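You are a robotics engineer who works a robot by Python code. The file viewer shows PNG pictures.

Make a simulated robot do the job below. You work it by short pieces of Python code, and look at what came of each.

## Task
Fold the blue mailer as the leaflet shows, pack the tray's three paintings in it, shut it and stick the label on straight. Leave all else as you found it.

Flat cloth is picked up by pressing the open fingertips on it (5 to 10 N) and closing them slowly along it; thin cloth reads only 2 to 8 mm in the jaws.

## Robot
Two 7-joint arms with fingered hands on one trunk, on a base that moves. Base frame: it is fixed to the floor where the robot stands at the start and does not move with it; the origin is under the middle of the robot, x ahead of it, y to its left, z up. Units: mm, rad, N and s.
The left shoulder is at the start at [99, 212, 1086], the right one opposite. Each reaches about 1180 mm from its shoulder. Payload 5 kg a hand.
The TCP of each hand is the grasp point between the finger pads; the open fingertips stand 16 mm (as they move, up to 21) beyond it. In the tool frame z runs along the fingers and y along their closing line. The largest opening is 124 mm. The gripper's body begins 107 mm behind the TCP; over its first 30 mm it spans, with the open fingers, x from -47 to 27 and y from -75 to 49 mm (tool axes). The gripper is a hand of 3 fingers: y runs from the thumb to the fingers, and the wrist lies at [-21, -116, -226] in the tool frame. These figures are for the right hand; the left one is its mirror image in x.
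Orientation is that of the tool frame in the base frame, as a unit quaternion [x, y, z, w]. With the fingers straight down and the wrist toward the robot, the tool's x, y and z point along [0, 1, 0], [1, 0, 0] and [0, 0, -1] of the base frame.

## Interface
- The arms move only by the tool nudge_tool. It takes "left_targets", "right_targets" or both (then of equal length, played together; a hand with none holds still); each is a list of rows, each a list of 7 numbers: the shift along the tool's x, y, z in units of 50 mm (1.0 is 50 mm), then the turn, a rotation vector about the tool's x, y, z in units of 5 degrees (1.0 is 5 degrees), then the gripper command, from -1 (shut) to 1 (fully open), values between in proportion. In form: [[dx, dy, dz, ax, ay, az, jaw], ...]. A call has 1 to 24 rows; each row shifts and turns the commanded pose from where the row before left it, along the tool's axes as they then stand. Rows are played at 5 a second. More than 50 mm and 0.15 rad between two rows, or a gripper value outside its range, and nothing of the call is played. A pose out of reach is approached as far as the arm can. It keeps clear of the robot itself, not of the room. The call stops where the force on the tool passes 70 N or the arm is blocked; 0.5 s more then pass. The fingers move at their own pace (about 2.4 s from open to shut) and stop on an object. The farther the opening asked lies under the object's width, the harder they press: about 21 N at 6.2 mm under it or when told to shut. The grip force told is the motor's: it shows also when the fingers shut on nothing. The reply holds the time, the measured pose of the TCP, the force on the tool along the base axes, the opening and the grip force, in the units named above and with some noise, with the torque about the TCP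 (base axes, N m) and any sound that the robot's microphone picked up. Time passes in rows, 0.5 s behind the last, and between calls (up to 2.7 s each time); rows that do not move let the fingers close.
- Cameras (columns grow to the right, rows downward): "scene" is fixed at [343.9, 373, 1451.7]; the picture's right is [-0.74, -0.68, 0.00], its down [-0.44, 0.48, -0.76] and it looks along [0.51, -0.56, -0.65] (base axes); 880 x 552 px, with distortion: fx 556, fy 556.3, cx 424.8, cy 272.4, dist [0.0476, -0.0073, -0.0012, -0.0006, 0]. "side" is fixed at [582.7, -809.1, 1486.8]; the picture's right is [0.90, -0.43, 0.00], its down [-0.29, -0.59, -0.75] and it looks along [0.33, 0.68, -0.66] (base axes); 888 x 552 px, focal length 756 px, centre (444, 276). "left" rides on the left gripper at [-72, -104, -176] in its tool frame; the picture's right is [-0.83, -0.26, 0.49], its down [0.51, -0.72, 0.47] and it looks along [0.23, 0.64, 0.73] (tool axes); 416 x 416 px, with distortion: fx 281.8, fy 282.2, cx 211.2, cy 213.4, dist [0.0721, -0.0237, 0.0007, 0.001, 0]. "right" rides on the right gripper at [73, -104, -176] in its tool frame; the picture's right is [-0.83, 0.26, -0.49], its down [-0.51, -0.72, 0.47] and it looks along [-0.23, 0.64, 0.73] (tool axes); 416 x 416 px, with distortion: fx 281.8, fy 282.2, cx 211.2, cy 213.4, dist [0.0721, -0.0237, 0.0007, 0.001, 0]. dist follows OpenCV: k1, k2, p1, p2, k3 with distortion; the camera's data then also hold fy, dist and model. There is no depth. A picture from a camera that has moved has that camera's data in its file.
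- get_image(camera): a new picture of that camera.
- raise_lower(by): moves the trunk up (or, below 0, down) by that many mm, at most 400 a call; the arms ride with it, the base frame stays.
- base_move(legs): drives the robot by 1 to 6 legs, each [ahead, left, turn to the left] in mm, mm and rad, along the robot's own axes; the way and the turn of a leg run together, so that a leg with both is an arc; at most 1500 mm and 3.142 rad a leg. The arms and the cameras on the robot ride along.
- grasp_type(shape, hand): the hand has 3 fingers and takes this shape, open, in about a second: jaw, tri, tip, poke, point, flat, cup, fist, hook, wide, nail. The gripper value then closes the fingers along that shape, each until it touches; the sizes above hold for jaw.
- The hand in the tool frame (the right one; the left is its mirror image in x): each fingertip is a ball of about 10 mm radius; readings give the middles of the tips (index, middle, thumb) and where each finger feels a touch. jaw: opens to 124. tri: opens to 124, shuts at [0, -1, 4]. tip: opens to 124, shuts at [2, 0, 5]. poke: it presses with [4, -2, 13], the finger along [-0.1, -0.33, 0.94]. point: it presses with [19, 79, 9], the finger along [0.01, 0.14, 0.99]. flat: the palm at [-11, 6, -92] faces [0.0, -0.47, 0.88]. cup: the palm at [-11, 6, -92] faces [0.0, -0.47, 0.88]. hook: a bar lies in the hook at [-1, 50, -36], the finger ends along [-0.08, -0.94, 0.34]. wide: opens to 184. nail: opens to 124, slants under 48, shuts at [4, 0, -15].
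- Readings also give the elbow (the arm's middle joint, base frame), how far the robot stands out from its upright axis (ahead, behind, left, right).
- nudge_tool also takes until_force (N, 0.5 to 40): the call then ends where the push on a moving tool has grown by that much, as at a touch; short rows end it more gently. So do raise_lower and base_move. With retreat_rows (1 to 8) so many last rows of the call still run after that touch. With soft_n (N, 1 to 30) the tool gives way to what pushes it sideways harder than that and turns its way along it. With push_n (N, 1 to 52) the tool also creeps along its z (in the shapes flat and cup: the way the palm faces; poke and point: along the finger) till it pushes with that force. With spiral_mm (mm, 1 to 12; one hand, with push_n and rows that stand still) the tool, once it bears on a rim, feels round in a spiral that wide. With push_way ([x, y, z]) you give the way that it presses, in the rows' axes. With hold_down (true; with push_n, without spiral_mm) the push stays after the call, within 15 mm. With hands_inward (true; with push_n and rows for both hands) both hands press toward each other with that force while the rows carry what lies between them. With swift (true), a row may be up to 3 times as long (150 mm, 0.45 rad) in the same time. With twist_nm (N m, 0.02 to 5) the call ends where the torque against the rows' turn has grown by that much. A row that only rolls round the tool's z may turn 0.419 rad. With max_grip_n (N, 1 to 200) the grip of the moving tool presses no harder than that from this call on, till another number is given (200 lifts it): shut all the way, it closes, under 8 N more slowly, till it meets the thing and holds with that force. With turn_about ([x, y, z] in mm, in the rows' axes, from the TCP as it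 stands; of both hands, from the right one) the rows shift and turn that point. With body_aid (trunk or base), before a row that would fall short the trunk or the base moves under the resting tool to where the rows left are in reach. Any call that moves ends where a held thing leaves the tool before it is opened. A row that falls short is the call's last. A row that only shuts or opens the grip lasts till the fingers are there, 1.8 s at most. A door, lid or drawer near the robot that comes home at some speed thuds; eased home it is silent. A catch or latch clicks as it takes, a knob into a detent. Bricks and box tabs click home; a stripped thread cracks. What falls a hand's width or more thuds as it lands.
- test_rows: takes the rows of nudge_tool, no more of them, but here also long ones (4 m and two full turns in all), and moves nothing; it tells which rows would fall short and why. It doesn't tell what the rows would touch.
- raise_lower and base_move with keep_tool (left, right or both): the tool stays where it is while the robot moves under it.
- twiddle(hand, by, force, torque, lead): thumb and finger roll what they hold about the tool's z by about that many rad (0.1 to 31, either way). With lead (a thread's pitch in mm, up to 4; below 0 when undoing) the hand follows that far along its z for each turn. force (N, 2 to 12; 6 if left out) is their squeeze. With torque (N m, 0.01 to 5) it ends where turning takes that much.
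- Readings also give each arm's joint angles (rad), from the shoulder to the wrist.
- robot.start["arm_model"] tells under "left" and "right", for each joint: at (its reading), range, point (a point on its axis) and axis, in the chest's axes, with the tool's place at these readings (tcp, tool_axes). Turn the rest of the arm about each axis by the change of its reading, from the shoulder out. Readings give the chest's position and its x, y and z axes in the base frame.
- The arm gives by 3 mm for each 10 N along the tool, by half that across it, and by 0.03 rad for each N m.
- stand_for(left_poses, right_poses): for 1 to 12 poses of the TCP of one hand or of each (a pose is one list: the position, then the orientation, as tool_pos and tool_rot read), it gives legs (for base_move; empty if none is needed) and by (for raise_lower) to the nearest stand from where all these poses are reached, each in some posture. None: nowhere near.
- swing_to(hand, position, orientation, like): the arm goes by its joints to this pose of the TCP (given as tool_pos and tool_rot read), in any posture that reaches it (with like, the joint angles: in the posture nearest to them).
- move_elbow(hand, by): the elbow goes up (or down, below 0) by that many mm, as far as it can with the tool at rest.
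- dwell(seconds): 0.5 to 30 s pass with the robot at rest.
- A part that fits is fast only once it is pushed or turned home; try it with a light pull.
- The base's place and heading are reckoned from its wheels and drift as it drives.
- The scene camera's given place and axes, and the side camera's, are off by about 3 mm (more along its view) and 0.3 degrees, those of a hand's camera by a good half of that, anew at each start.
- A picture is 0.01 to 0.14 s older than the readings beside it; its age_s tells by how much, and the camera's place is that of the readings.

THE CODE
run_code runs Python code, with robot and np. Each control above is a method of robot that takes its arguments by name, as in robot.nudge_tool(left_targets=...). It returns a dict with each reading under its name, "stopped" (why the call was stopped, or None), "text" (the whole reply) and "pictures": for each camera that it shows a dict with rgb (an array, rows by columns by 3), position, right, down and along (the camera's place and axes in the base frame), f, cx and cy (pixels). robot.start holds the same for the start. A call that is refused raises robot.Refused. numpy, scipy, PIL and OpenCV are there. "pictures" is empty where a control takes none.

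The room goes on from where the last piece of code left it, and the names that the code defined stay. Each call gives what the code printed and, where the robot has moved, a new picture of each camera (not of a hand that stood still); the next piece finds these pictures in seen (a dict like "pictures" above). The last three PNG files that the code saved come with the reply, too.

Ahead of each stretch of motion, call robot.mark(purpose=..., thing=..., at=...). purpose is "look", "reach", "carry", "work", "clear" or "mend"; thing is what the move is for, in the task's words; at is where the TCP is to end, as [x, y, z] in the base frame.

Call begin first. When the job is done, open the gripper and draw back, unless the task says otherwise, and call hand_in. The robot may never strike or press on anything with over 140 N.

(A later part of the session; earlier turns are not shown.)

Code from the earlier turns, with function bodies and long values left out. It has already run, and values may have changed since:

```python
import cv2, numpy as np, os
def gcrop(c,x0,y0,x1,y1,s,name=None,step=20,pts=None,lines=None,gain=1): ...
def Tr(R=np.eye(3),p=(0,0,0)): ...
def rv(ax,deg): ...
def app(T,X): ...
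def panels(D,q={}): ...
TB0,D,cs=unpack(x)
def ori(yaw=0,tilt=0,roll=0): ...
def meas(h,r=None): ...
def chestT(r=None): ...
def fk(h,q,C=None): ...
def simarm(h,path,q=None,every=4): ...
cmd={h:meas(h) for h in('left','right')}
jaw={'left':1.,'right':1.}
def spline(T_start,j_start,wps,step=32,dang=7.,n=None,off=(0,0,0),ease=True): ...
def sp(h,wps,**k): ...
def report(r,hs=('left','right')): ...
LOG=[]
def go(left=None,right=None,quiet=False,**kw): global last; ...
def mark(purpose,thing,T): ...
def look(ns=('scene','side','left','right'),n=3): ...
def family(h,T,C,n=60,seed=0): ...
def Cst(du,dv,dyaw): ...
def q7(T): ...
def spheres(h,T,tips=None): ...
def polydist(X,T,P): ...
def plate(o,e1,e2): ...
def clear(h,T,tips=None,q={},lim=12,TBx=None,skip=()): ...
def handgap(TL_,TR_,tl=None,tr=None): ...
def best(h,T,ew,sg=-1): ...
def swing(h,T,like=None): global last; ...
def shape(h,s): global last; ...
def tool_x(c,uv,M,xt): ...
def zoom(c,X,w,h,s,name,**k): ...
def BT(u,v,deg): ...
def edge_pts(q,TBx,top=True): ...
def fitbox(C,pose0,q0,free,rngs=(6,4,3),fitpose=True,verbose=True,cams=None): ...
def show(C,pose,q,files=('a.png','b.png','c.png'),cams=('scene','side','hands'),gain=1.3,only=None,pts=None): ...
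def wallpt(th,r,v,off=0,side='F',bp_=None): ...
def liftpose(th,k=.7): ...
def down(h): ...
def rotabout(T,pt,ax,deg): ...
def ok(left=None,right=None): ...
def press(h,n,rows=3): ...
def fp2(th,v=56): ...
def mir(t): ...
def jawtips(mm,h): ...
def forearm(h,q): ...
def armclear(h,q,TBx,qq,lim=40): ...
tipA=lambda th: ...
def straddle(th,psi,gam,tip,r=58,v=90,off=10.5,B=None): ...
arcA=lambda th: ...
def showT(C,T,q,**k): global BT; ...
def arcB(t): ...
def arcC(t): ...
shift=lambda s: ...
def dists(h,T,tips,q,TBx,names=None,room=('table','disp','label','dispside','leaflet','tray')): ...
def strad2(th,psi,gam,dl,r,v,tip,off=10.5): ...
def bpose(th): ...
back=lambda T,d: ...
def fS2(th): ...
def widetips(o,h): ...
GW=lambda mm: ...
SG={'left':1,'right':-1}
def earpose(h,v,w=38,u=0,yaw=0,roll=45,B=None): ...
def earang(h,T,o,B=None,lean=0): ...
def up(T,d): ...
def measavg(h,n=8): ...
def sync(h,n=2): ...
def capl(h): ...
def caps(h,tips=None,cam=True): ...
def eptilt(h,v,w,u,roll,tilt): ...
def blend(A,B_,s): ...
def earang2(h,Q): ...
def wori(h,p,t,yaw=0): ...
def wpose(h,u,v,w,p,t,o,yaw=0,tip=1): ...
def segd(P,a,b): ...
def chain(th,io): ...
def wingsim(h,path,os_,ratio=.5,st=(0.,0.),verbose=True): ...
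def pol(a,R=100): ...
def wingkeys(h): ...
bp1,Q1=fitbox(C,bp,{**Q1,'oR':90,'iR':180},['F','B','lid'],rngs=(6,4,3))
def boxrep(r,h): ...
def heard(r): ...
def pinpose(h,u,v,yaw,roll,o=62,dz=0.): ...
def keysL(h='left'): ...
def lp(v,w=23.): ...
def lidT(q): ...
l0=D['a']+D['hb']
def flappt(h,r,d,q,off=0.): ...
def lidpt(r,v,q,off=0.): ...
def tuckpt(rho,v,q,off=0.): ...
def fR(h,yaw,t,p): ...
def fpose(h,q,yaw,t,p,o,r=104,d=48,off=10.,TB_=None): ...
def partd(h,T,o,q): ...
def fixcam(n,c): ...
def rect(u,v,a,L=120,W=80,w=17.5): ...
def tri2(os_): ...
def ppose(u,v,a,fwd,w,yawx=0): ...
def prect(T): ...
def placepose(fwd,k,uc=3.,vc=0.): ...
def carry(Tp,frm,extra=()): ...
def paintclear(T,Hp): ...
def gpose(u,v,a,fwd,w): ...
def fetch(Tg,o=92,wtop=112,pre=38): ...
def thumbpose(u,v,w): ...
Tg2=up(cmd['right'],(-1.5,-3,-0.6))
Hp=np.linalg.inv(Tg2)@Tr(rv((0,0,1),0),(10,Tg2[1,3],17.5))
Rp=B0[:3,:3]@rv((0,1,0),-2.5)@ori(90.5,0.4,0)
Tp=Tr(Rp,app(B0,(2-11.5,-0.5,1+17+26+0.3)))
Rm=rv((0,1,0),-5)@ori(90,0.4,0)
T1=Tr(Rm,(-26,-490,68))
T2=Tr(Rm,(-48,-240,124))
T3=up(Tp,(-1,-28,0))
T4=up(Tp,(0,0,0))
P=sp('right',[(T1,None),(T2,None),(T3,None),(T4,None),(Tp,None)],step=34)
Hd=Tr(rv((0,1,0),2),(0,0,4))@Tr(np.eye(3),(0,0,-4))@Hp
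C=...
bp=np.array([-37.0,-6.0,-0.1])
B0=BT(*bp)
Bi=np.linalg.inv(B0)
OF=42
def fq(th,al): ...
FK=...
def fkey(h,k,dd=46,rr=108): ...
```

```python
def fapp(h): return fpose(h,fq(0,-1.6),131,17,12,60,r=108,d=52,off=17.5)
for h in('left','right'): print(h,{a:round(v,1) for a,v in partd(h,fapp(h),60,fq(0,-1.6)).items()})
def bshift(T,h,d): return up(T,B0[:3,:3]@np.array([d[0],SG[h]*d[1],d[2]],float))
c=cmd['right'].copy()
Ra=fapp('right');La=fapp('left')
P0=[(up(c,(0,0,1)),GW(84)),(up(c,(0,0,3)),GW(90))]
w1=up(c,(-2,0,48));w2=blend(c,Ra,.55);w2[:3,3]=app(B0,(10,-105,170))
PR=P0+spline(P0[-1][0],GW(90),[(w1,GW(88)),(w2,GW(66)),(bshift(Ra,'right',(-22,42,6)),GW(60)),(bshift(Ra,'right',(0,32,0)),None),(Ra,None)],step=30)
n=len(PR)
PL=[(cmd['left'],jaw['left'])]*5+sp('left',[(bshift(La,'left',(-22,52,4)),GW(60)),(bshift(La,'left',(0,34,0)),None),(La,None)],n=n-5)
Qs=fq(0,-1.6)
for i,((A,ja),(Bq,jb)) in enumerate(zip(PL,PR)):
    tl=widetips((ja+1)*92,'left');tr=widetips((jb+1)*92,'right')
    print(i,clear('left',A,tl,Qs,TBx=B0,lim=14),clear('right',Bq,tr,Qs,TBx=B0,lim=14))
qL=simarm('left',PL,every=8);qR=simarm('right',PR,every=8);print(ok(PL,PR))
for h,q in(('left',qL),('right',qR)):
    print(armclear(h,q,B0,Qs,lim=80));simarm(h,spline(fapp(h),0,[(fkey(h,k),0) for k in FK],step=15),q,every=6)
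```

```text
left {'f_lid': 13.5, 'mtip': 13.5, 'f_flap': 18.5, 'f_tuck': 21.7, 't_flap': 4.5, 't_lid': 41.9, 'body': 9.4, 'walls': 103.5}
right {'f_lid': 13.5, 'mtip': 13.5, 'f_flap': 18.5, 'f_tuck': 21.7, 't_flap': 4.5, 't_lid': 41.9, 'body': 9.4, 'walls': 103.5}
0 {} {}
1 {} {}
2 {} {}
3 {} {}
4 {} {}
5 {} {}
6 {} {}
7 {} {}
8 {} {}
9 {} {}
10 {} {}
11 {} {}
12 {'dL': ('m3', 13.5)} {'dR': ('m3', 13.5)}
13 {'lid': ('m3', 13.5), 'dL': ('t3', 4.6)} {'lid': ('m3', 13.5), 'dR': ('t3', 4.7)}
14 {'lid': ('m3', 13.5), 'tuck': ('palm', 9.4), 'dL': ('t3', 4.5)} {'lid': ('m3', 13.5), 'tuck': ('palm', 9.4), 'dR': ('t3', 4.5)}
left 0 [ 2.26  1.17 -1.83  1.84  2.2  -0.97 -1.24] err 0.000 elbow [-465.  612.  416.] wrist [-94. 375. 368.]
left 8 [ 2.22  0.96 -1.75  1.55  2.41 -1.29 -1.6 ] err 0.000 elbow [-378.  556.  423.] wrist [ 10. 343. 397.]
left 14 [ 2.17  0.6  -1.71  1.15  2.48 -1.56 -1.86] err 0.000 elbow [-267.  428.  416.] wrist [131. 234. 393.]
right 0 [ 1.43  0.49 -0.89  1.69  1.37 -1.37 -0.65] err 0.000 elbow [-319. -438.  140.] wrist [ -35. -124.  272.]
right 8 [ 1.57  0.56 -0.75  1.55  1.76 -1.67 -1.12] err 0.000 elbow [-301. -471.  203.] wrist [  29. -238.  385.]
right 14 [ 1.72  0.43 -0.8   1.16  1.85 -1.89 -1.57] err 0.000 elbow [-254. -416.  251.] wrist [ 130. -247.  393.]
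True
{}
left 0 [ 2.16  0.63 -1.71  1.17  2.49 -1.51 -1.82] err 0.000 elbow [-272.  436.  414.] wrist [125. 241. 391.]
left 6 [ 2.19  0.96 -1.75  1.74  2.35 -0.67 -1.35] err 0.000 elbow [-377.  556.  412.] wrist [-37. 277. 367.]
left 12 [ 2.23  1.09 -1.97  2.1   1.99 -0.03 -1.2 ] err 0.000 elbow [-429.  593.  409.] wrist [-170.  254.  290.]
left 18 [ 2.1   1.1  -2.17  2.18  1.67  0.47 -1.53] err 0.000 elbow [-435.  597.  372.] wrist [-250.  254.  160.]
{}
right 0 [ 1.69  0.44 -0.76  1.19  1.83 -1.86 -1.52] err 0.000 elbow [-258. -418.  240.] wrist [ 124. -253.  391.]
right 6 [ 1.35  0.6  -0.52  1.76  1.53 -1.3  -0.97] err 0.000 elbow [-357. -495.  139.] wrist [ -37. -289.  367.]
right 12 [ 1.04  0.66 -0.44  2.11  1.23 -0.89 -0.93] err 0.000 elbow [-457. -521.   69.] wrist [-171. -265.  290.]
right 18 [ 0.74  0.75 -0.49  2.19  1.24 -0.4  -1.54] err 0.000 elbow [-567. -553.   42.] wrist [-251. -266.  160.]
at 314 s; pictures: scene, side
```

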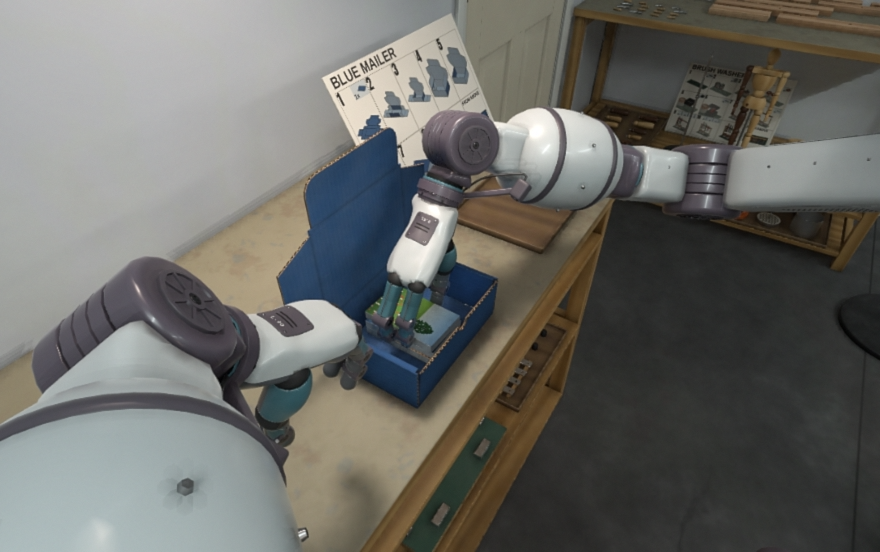

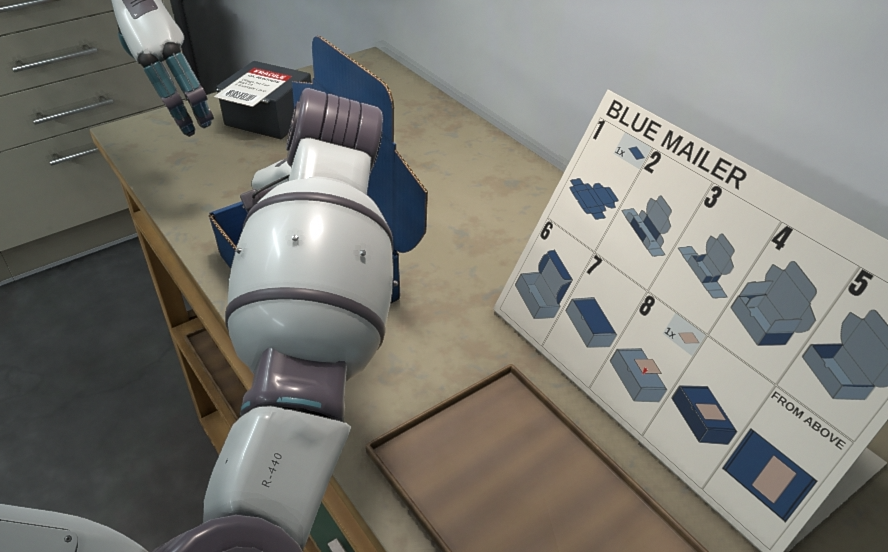

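```python
def camgap(h,q):
    T,_,_=fk(h,np.array(q));X,rr=forearm(h,np.array(q));c_=app(T,(73 if h=='right' else -72,-104,-176))
    s=np.linspace(0,1,80);Xi=np.array([np.interp(s,np.linspace(0,1,16),X[:,k]) for k in range(3)]).T;ri=np.interp(s,np.linspace(0,1,16),rr)
    return round(float((np.linalg.norm(Xi-c_,axis=1)-ri).min()),1)
print('p3',camgap('right',[1.468,0.934,-0.649,0.995,1.714,-1.745,-1.602]),camgap('right',[1.527,0.888,-0.665,0.824,1.665,-1.775,-1.717]),'p2',camgap('right',[1.257,1.063,-0.571,1.374,1.812,-1.63,-1.405]))
print('flap start R',camgap('right',qR),'L',camgap('left',qL))
for a in sorted(family('right',Ra,chestT(),40),key=lambda a:a[2][2]):
    if a[1][5]<0: print(a[2].round(),a[1].round(2),camgap('right',a[1]))
```

```text
p3 -29.7 -21.8 p2 -31.3
flap start R -42.1 L -2.4
[-253. -382.  217.] [ 1.64  0.35 -0.59  1.16  1.69 -2.   -1.54] -47.0
[-253. -391.  225.] [ 1.66  0.37 -0.64  1.16  1.73 -1.98 -1.54] -46.3
[-253. -397.  230.] [ 1.67  0.38 -0.68  1.16  1.76 -1.96 -1.55] -45.7
[-253. -401.  234.] [ 1.68  0.39 -0.7   1.16  1.78 -1.94 -1.55] -45.2
[-253. -401.  234.] [ 1.68  0.39 -0.7   1.16  1.78 -1.94 -1.55] -45.1
[-254. -406.  239.] [ 1.69  0.41 -0.73  1.16  1.8  -1.92 -1.55] -44.3
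[-254. -411.  245.] [ 1.71  0.42 -0.77  1.16  1.83 -1.9  -1.56] -43.2
[-254. -413.  247.] [ 1.71  0.43 -0.79  1.16  1.84 -1.9  -1.56] -42.7
[-254. -416.  251.] [ 1.72  0.43 -0.8   1.16  1.85 -1.89 -1.57] -42.1
[-254. -430.  270.] [ 1.77  0.47 -0.92  1.16  1.94 -1.83 -1.59] -37.9
[-254. -435.  278.] [ 1.79  0.48 -0.96  1.16  1.97 -1.81 -1.59] -36.2
[-255. -456.  326.] [ 1.91  0.54 -1.23  1.16  2.15 -1.69 -1.66] -24.4
[-255. -463.  424.] [ 2.19  0.56 -1.75  1.16  2.52 -1.5  -1.83] -1.0
[-256. -434.  505.] [ 2.41  0.48 -2.19  1.16  2.86 -1.41 -2.03] 18.2
at 314 s; pictures: none, as the robot has not moved
```

```python
mark('clear','green painting',P0[-1][0])
r=go(right=P0,quiet=True)
mark('reach','mailer lid side flaps',Ra)
r=robot.move_elbow(hand='right',by=140);last=r;LOG.append(r);report(r,['right'])
PR2=PR[2:];PL2=PL[2:]
qR=simarm('right',PR2,every=30);print(camgap('right',qR))
if camgap('right',qR)>-28 and ok(PL2,PR2):
    r=go(left=PL2,right=PR2,max_grip_n=200)
    C=look(n=3)
    bp2,Qf=fitbox(C,bp,Qs,['B','lid','dL','dR'],(4,3,2))
    show(C,bp2,Qf,files=('a.png',),cams=('hands',))
```

```text
t 317.4 stopped: None []
  right tcp [-45.4  -6.7  47.1] off [ 1.7  0.2 -1.2] 0.4deg F [-0.2  0.2 -0.4] open 88.3 0.0 elbow [-285. -491.  276.] q [1.805, 0.625, -1.422, 1.693, 1.667, -1.004, -0.627]
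     tips [[-54.3, 48.7, 41.5], [-30.1, 47.1, 44.0], [-45.6, -61.2, 43.6]] {}
right 0 [ 1.82  0.63 -1.41  1.71  1.68 -1.02 -0.62] err 0.000 elbow [-283. -492.  285.] wrist [ -36. -124.  289.]
right 12 [ 1.91  0.54 -1.22  1.16  2.15 -1.69 -1.66] err 0.000 elbow [-254. -456.  325.] wrist [ 130. -247.  393.]
-24.7
t 321.1 stopped: None ["left joints allow a turn about the tool's z of: [1.396, -1.745]", "right joints allow a turn about the tool's z of: [4.363, -1.396]"]
  left tcp [ 40.  113.  187.1] off [ 0.7 -1.8 -1.1] 0.4deg F [ 0.2  0.1 -0.7] open 59.3 0.1 elbow [-265.  427.  413.] q [2.176, 0.604, -1.714, 1.152, 2.484, -1.56, -1.859]
     tips [[7.9, 89.0, 186.7], [23.5, 73.6, 190.3], [67.6, 142.0, 176.7]] {"left joints allow a turn about the tool's z of": [1.396, -1.745]}
  right tcp [  40.1 -126.9  187.7] off [ 1.2  0.1 -0.5] 0.2deg F [ 0.2  0.7 -0.6] open 59.6 0.1 elbow [-254. -454.  319.] q [1.911, 0.538, -1.206, 1.164, 2.14, -1.695, -1.649]
     tips [[7.6, -103.4, 187.9], [24.7, -87.3, 191.1], [67.8, -155.7, 177.4]] {"right joints allow a turn about the tool's z of": [4.363, -1.396]}
pose [-37.9   -5.91  -0.44] {'B': (86.8, 39), 'lid': (1.1, 2), 'dL': (0.4, 34), 'dR': (-0.7, 19)} n 475 med 0.23
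at 321 s; pictures: scene, right, left, side, a.png
```

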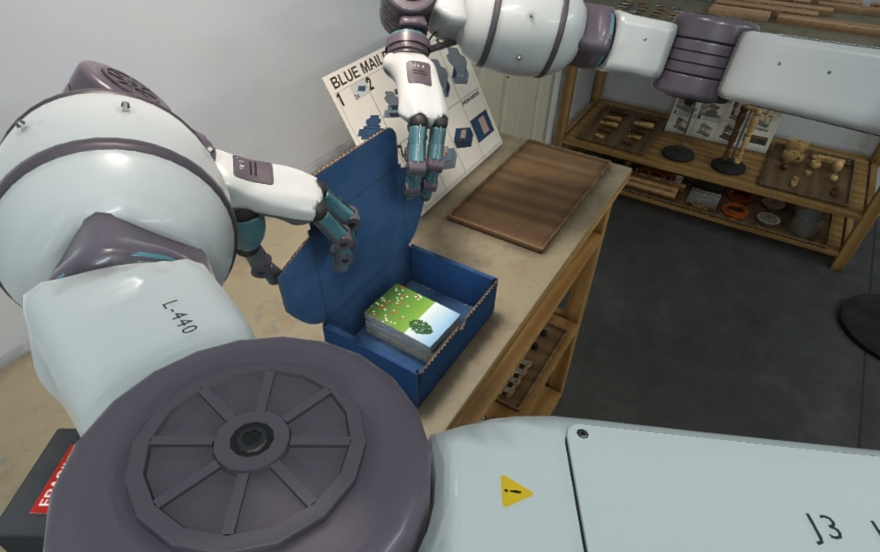

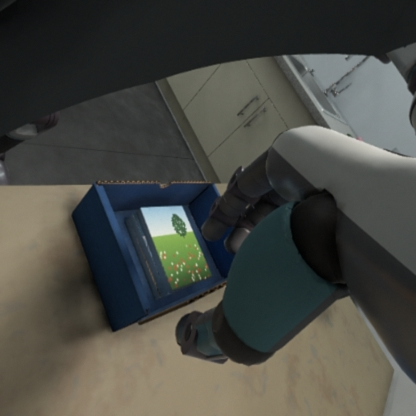

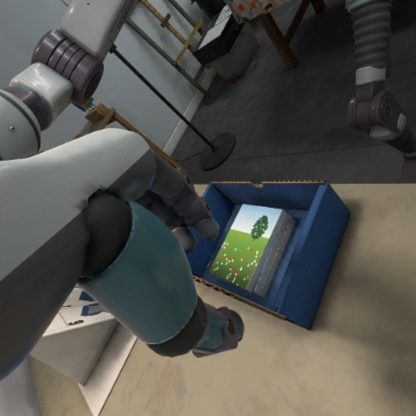

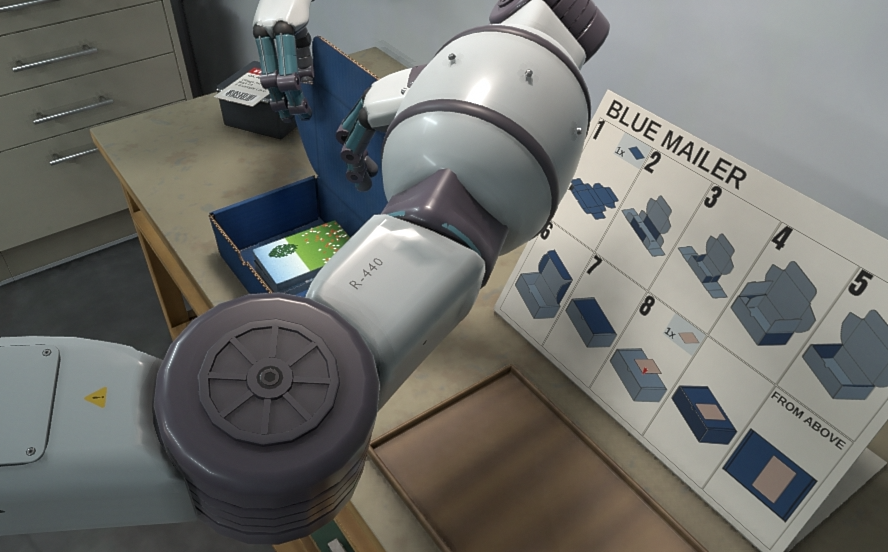

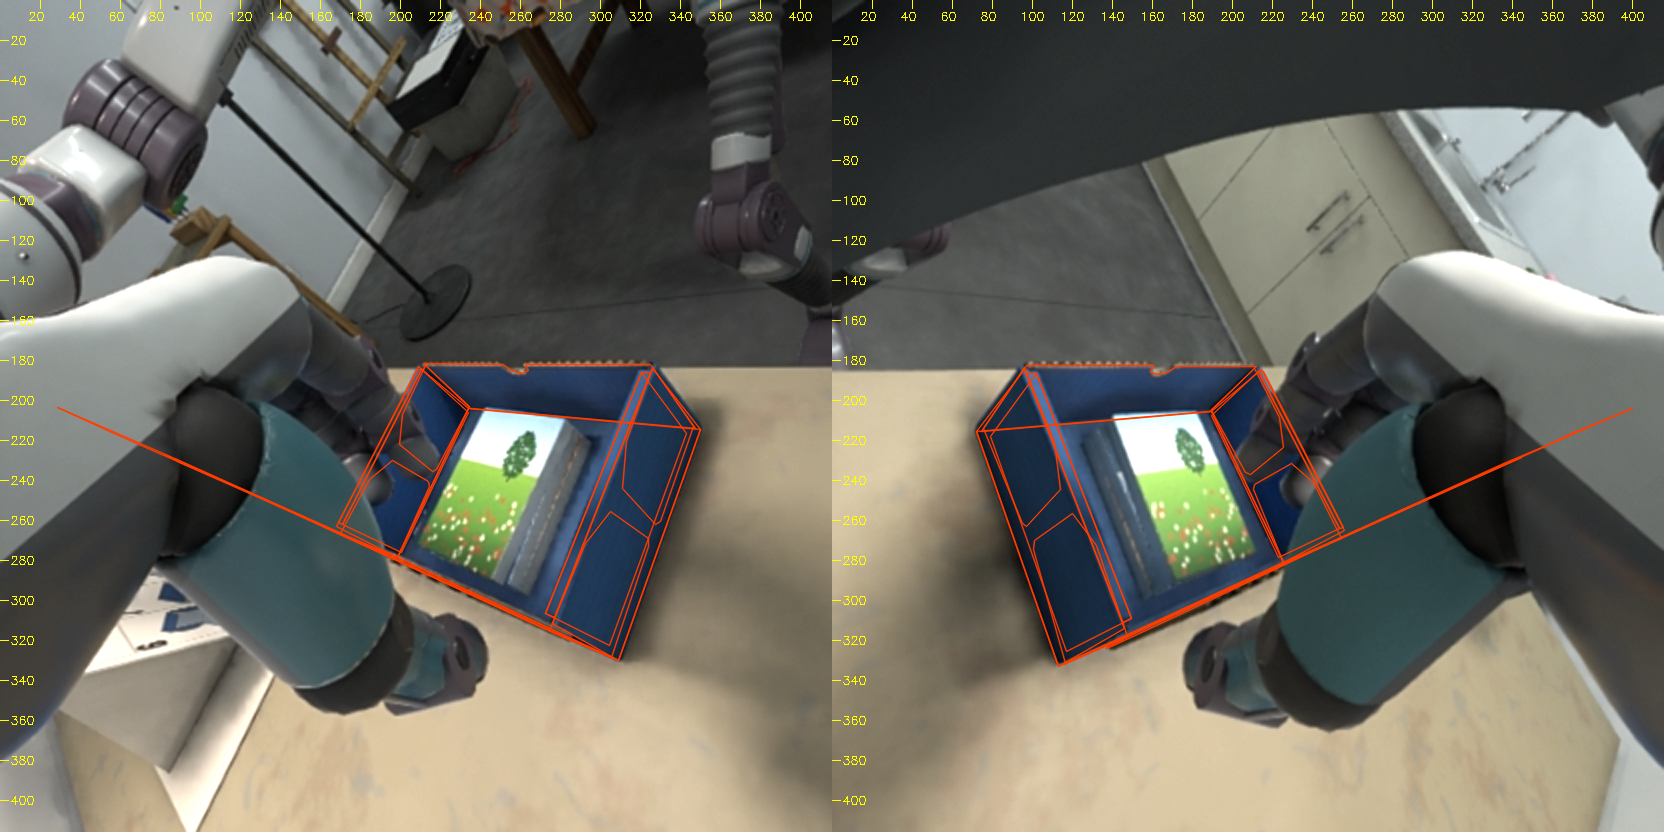

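```python
bp=np.array([-37.3,-6.0,-0.3]);B0=BT(*bp);Bi=np.linalg.inv(B0)
P={h:[(blend(cmd[h],fkey(h,FK[0]),.5),GW(50)),(fkey(h,FK[0]),GW(OF))]+spline(fkey(h,FK[0]),GW(OF),[(fkey(h,k),None) for k in FK[1:4]],n=10) for h in('left','right')}
print(ok(P['left'],P['right']))
mark('work','mailer lid side flaps',P['right'][-1][0])
r=go(**P,quiet=True);boxrep(r,'left');boxrep(r,'right');heard(r)
C=look(n=3)
bp2,Qf=fitbox(C,bp,fq(55,2),['B','lid','dL','dR'],(8,5,3,2))
show(C,bp2,Qf,files=('a.png','b.png'),cams=('hands','scene'))
```

```text
True
324.2 left stopped in row 12 (right hand): the held thing left the tool; the commanded pose is now the measured one open 41.5 0.0 F [-0.5  2.3 -0.3] Tq [-0.02 -0.09 -0.08] tcp [ 47.   99.9 190.8]
   tips [[41.8, 68.0, 192.5], [63.1, 70.7, 200.9], [47.3, 128.3, 177.2]] touch [None, [73.1, 71.2, 194.2], [42.2, 120.2, 177.1]]
324.2 right stopped in row 12 (right hand): the held thing left the tool; the commanded pose is now the measured one open 40.6 0.1 F [ 0.2 -1.7  0.9] Tq [-0.05 -0.01  0.08] tcp [  46.2 -101.3  189.9]
   tips [[39.8, -70.4, 191.6], [61.8, -73.7, 202.3], [48.6, -132.1, 175.2]] touch [None, [71.7, -74.3, 193.4], [43.2, -125.1, 175.7]]
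EXTRA ["left joints allow a turn about the tool's z of: [2.618, -0.349]", "right joints allow a turn about the tool's z of: [3.142, -2.618]", 'stopped in row 12 (right hand): the held thing left the tool; the commanded pose is now the measured one']
pose [-41.21  -6.9   -0.57] {'B': (92.1, 24), 'lid': (-3.2, 18), 'dL': (52.7, 52), 'dR': (49.4, 37)} n 318 med 0.26
at 324 s; pictures: scene, right, left, side, a.png, b.png
```

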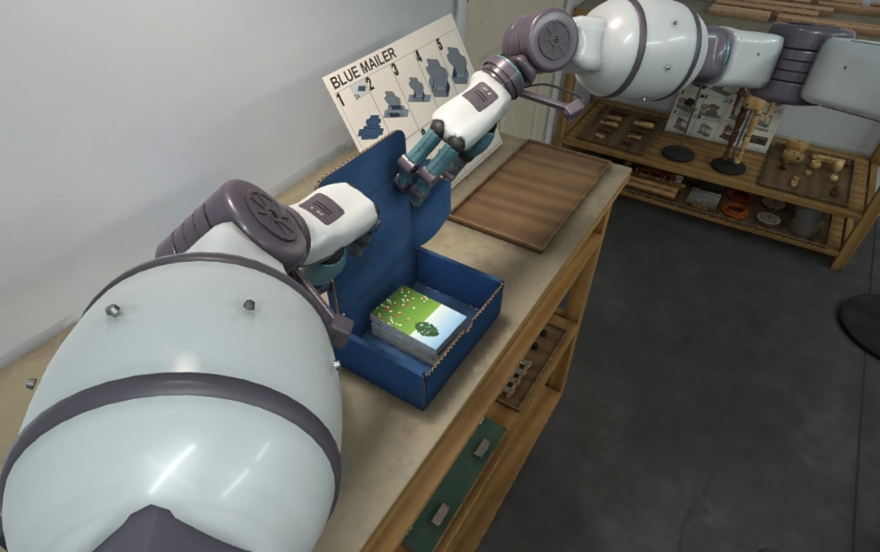

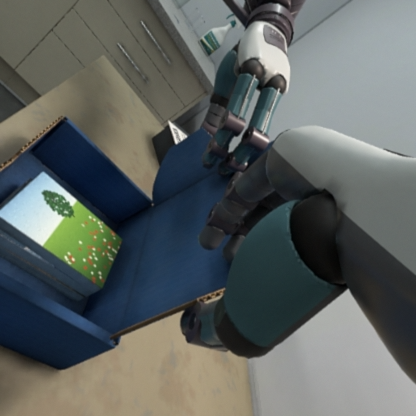

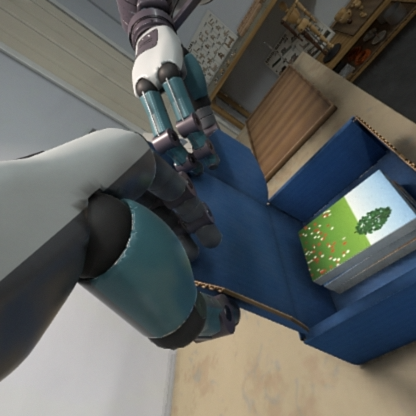

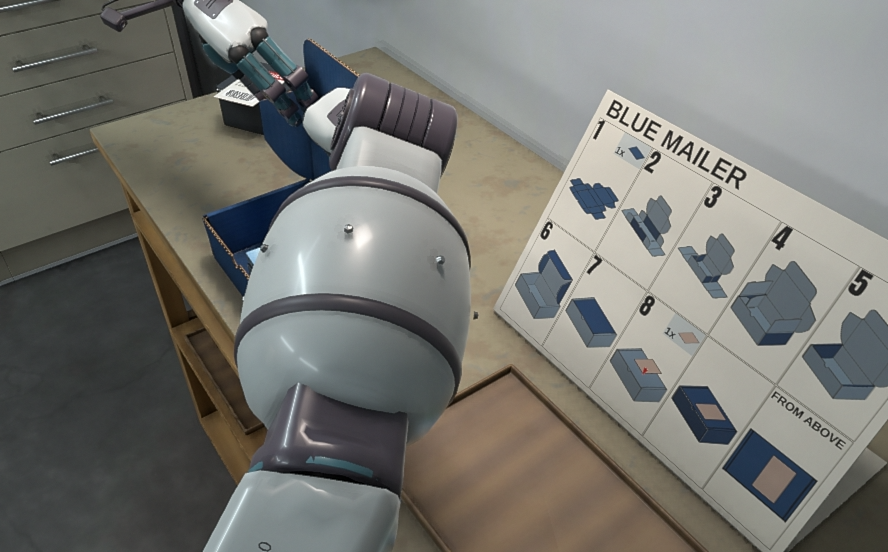

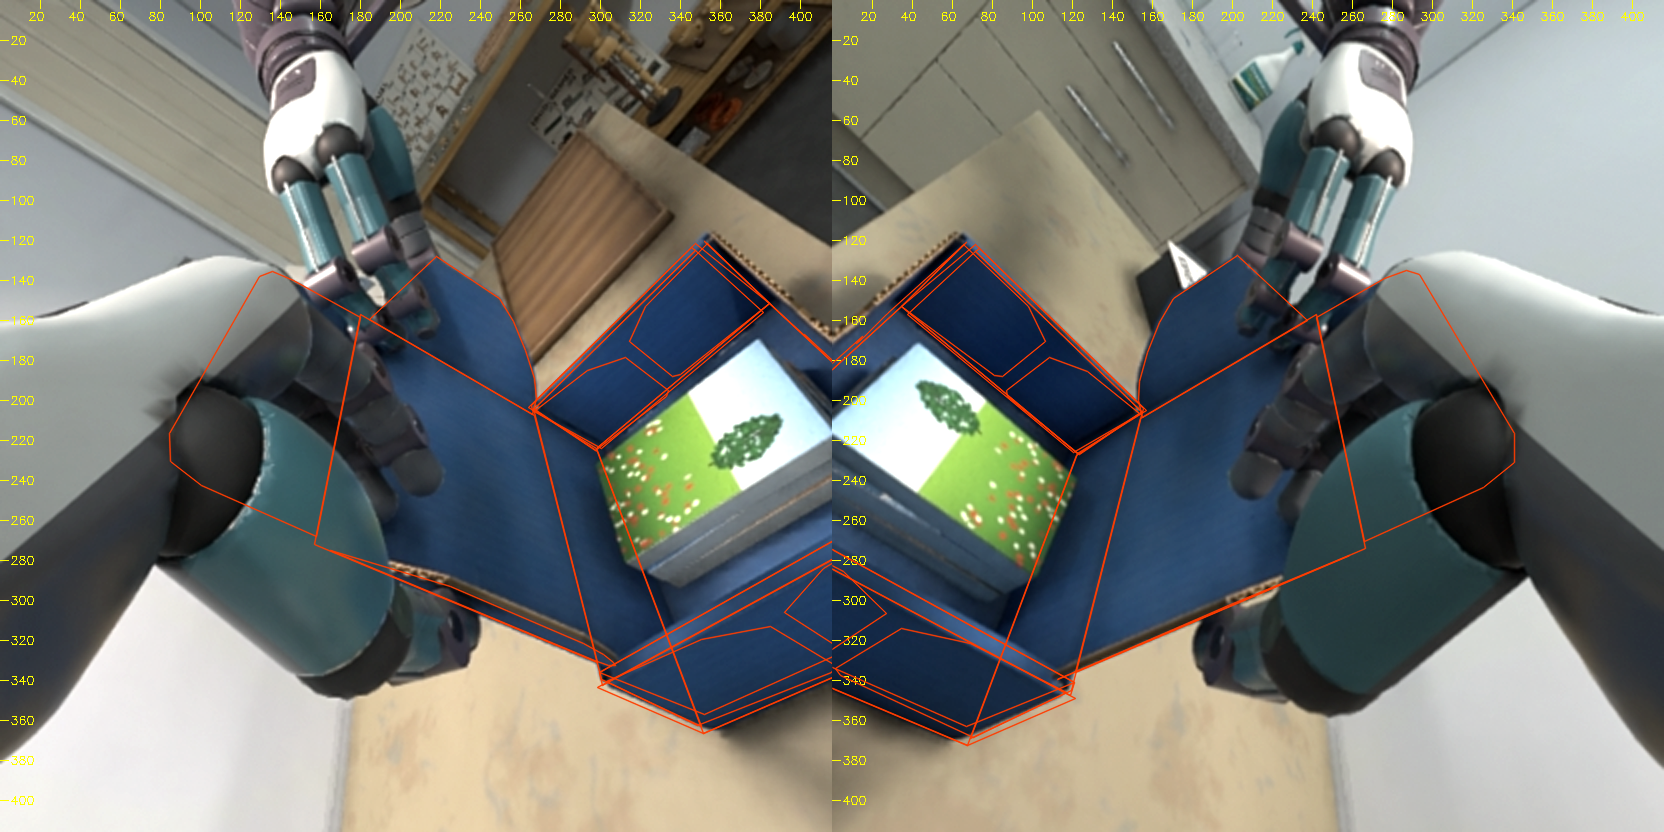

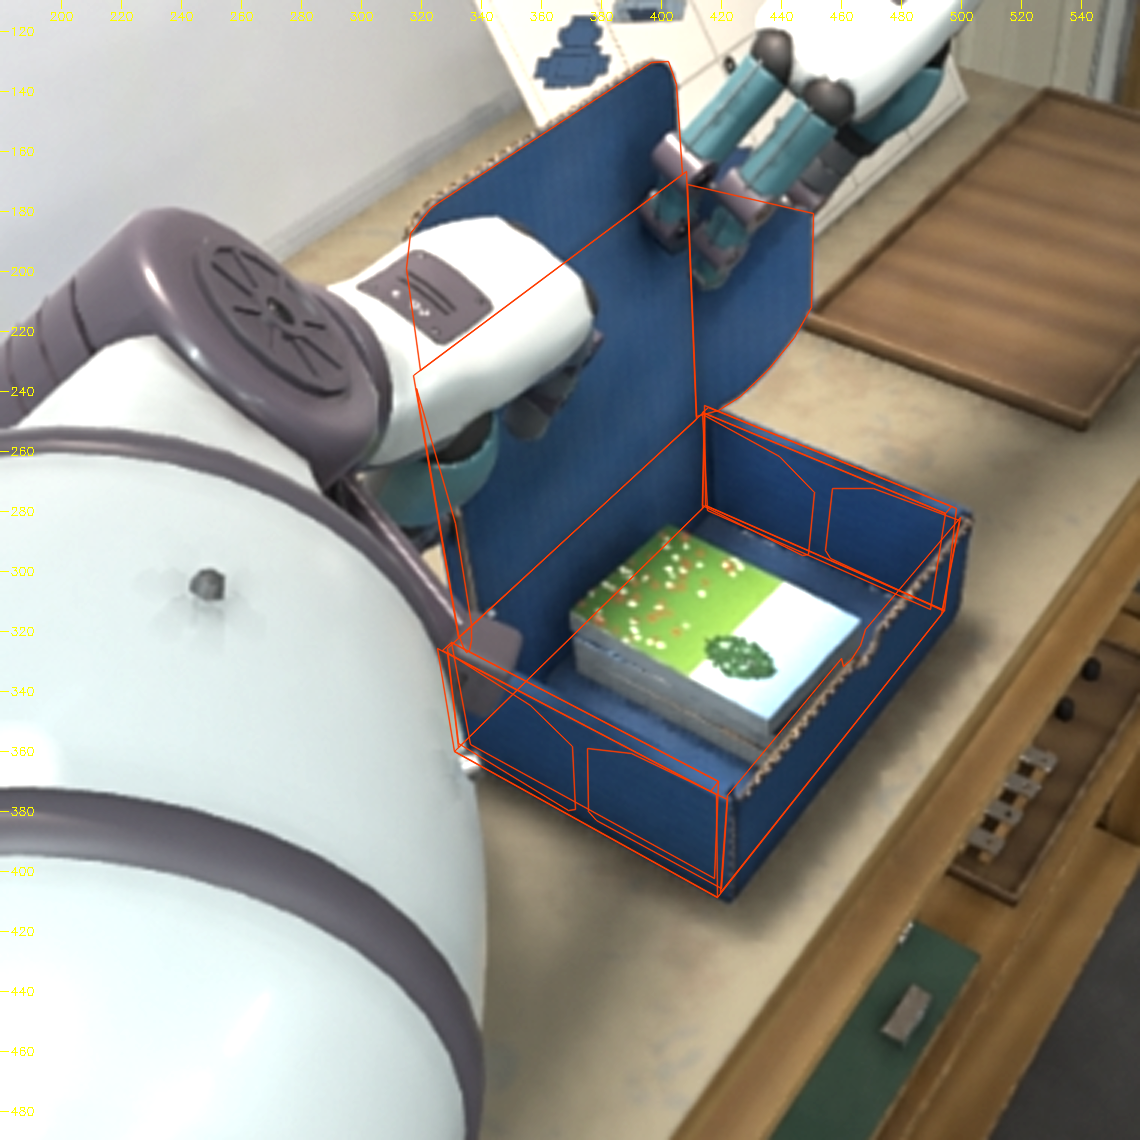

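```python
bp2,Qf=fitbox(C,(-46,-6.5,-.4),{**fq(51,0),'B':87,'lid':2},['B','lid','dL','dR','tuck'],(5,3,2))
show(C,bp2,Qf,files=('a.png','b.png'),cams=('hands','scene'))
print([ (np.linalg.inv(P[h][-1][0])@cmd[h])[:3,3].round(1) for h in P])
```

```text
pose [-47.24  -7.26  -0.55] {'B': (87.1, 15), 'lid': (1.3, 18), 'dL': (53.6, 62), 'dR': (50.9, 36), 'tuck': (1.8, 42)} n 476 med 0.24
[array([-0.4,  0.6,  0.4]), array([ 1.3, -1. ,  0.4])]
at 324 s; pictures: a.png, b.png
```

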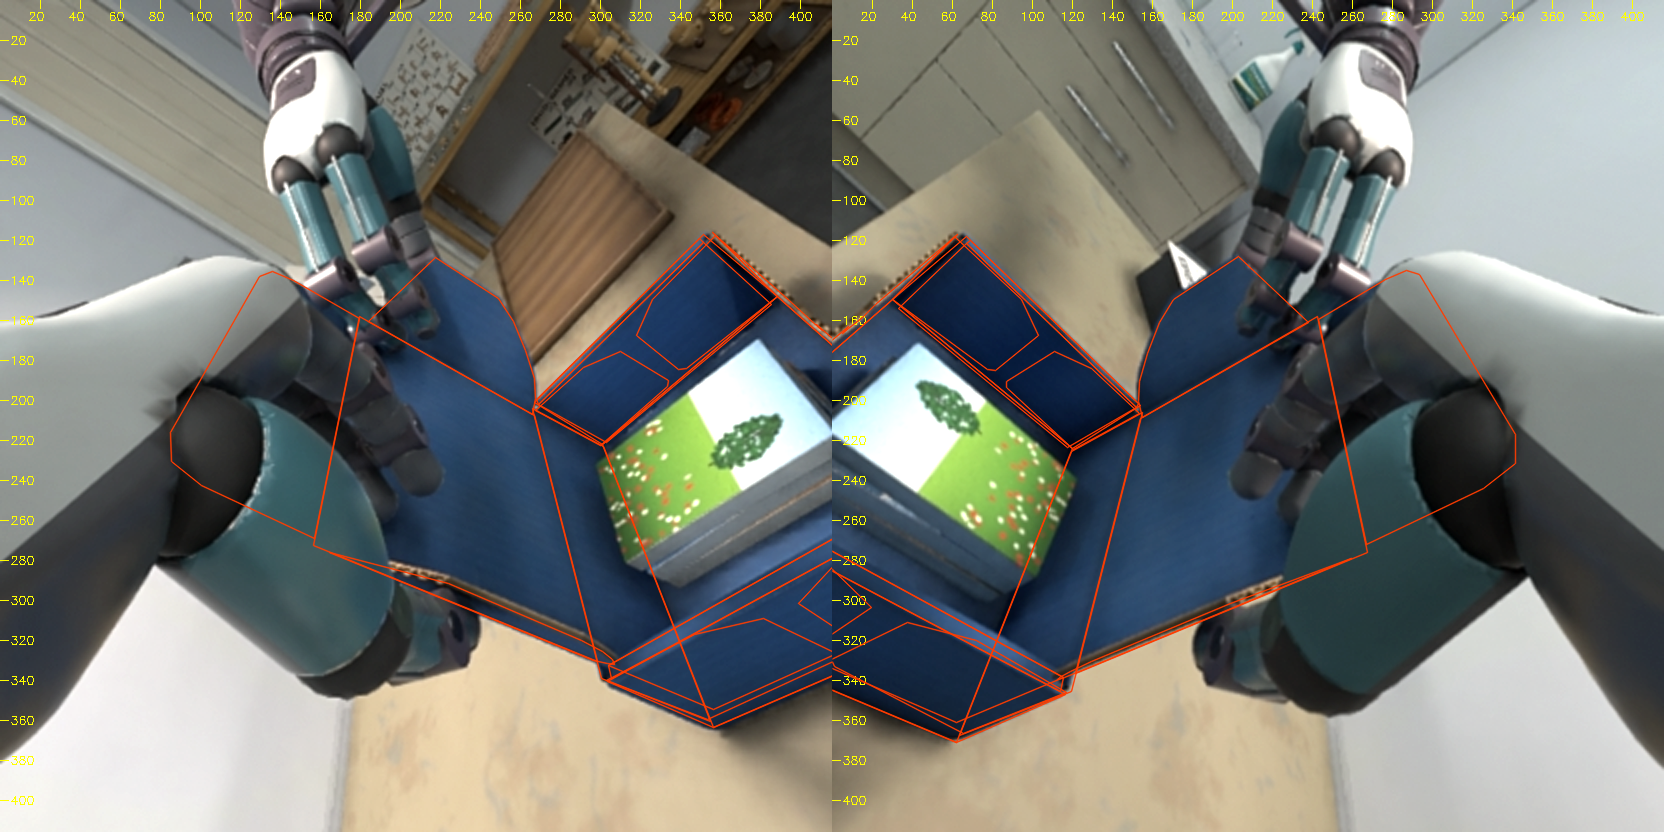

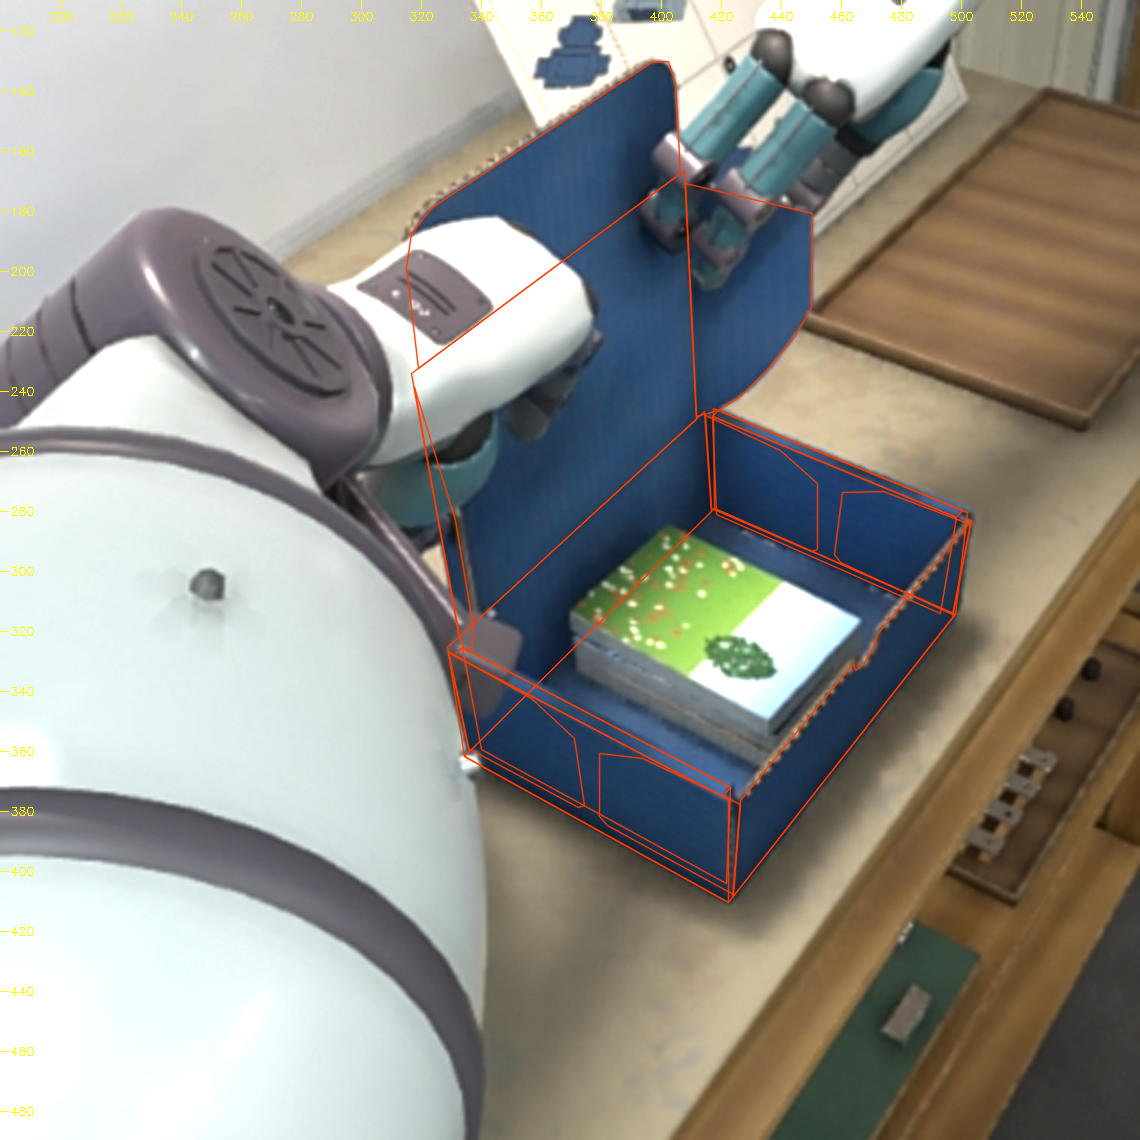

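```python
bp=np.array([-46.9,-6.9,-0.55]);B0=BT(*bp);Bi=np.linalg.inv(B0)
def fq(th,al,Bw=None):
    if Bw is None: Bw=87+min(1,max(0,al)/25)*3
    return {**Q1,'dL':th,'dR':th,'B':Bw,'lid':al+90-Bw}
def inflap(h,X,q):
    n='dL' if h=='left' else 'dR';p=app(np.linalg.inv(B0@panels(D,q)[n][0]),X);return np.array([p[0]-l0,SG[h]*p[1]-D['lw'],-p[2]]).round(1)
for h in('left','right'): print(h,inflap(h,app(meas(h),last[h+'_fingertips'][2]),Qf),inflap(h,app(cmd[h],widetips(OF,h)[2]),Qf))
FK2=[((68,-1.6,80,17.5,23,9.5),39.5),((84,-1.5,79,18,24,9.5),38),((99,-1,78,19,25,9.5),37)]
for k,dd in FK2:
    q=fq(k[0],k[1]);T=fkey('left',k,dd,107)
    print(k,{a:round(v,1) for a,v in partd('left',T,OF,q).items()},handgap(T,fkey('right',k,dd,107),widetips(OF,'left'),widetips(OF,'right')))
P={h:sp(h,[(fkey(h,k,dd,107),GW(OF)) for k,dd in FK2],n=8) for h in('left','right')}
mark('work','mailer lid side flaps',P['right'][-1][0])
r=go(**P,quiet=True);boxrep(r,'left');boxrep(r,'right');heard(r)
C=look(n=3)
bp2,Qf=fitbox(C,bp,fq(94,-1),['B','lid','dL','dR','tuck'],(7,5,3,2))
show(C,bp2,Qf,files=('a.png','b.png'),cams=('hands','scene'))
```

```text
left [105.7  40.9  10. ] [107.   40.6  10.6]
right [103.9  40.3  10.8] [105.8  40.1   8. ]
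(68, -1.6, 80, 17.5, 23, 9.5) {'f_lid': 4.8, 'mtip': 4.8, 'f_flap': 24.7, 'f_tuck': 10.0, 't_flap': -3.5, 't_lid': 27.6, 'body': 38.6, 'walls': 94.3} ('m1', 'm1', 77)
(84, -1.5, 79, 18, 24, 9.5) {'f_lid': 8.3, 'mtip': 8.3, 'f_flap': 32.4, 'f_tuck': 12.8, 't_flap': -3.5, 't_lid': 26.2, 'body': 43.3, 'walls': 93.6} ('m1', 'm1', 59)
(99, -1, 78, 19, 25, 9.5) {'f_lid': 9.4, 'mtip': 9.4, 'f_flap': 35.7, 'f_tuck': 13.4, 't_flap': -3.5, 't_lid': 25.2, 'body': 45.5, 'walls': 93.4} ('m1', 'm1', 43)
326.3 left None open 43.8 0.1 F [0.9 3.1 0.4] Tq [0.06 0.03 0.  ] tcp [ 45.5  74.4 191.6]
   tips [[41.8, 42.4, 195.2], [61.8, 47.4, 206.3], [45.8, 103.4, 176.8]] touch [None, None, [46.7, 92.6, 175.9]]
326.3 right None open 42.3 0.1 F [-0.4 -3.6 -1.1] Tq [-0.04  0.02 -0.02] tcp [ 44.6 -74.1 191.5]
   tips [[39.8, -42.9, 194.5], [61.7, -47.4, 205.5], [44.0, -102.1, 177.1]] touch [None, None, [46.7, -92.9, 177.2]]
EXTRA ["left joints allow a turn about the tool's z of: [2.793, -0.873]", "right joints allow a turn about the tool's z of: [2.269, -2.967]"]
pose [-46.83  -8.81  -0.61] {'B': (89.8, 9), 'lid': (-0.8, 17), 'dL': (98.3, 40), 'dR': (103.7, 42), 'tuck': (0.2, 46)} n 295 med 0.3
at 326 s; pictures: scene, right, left, side, a.png, b.png
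```

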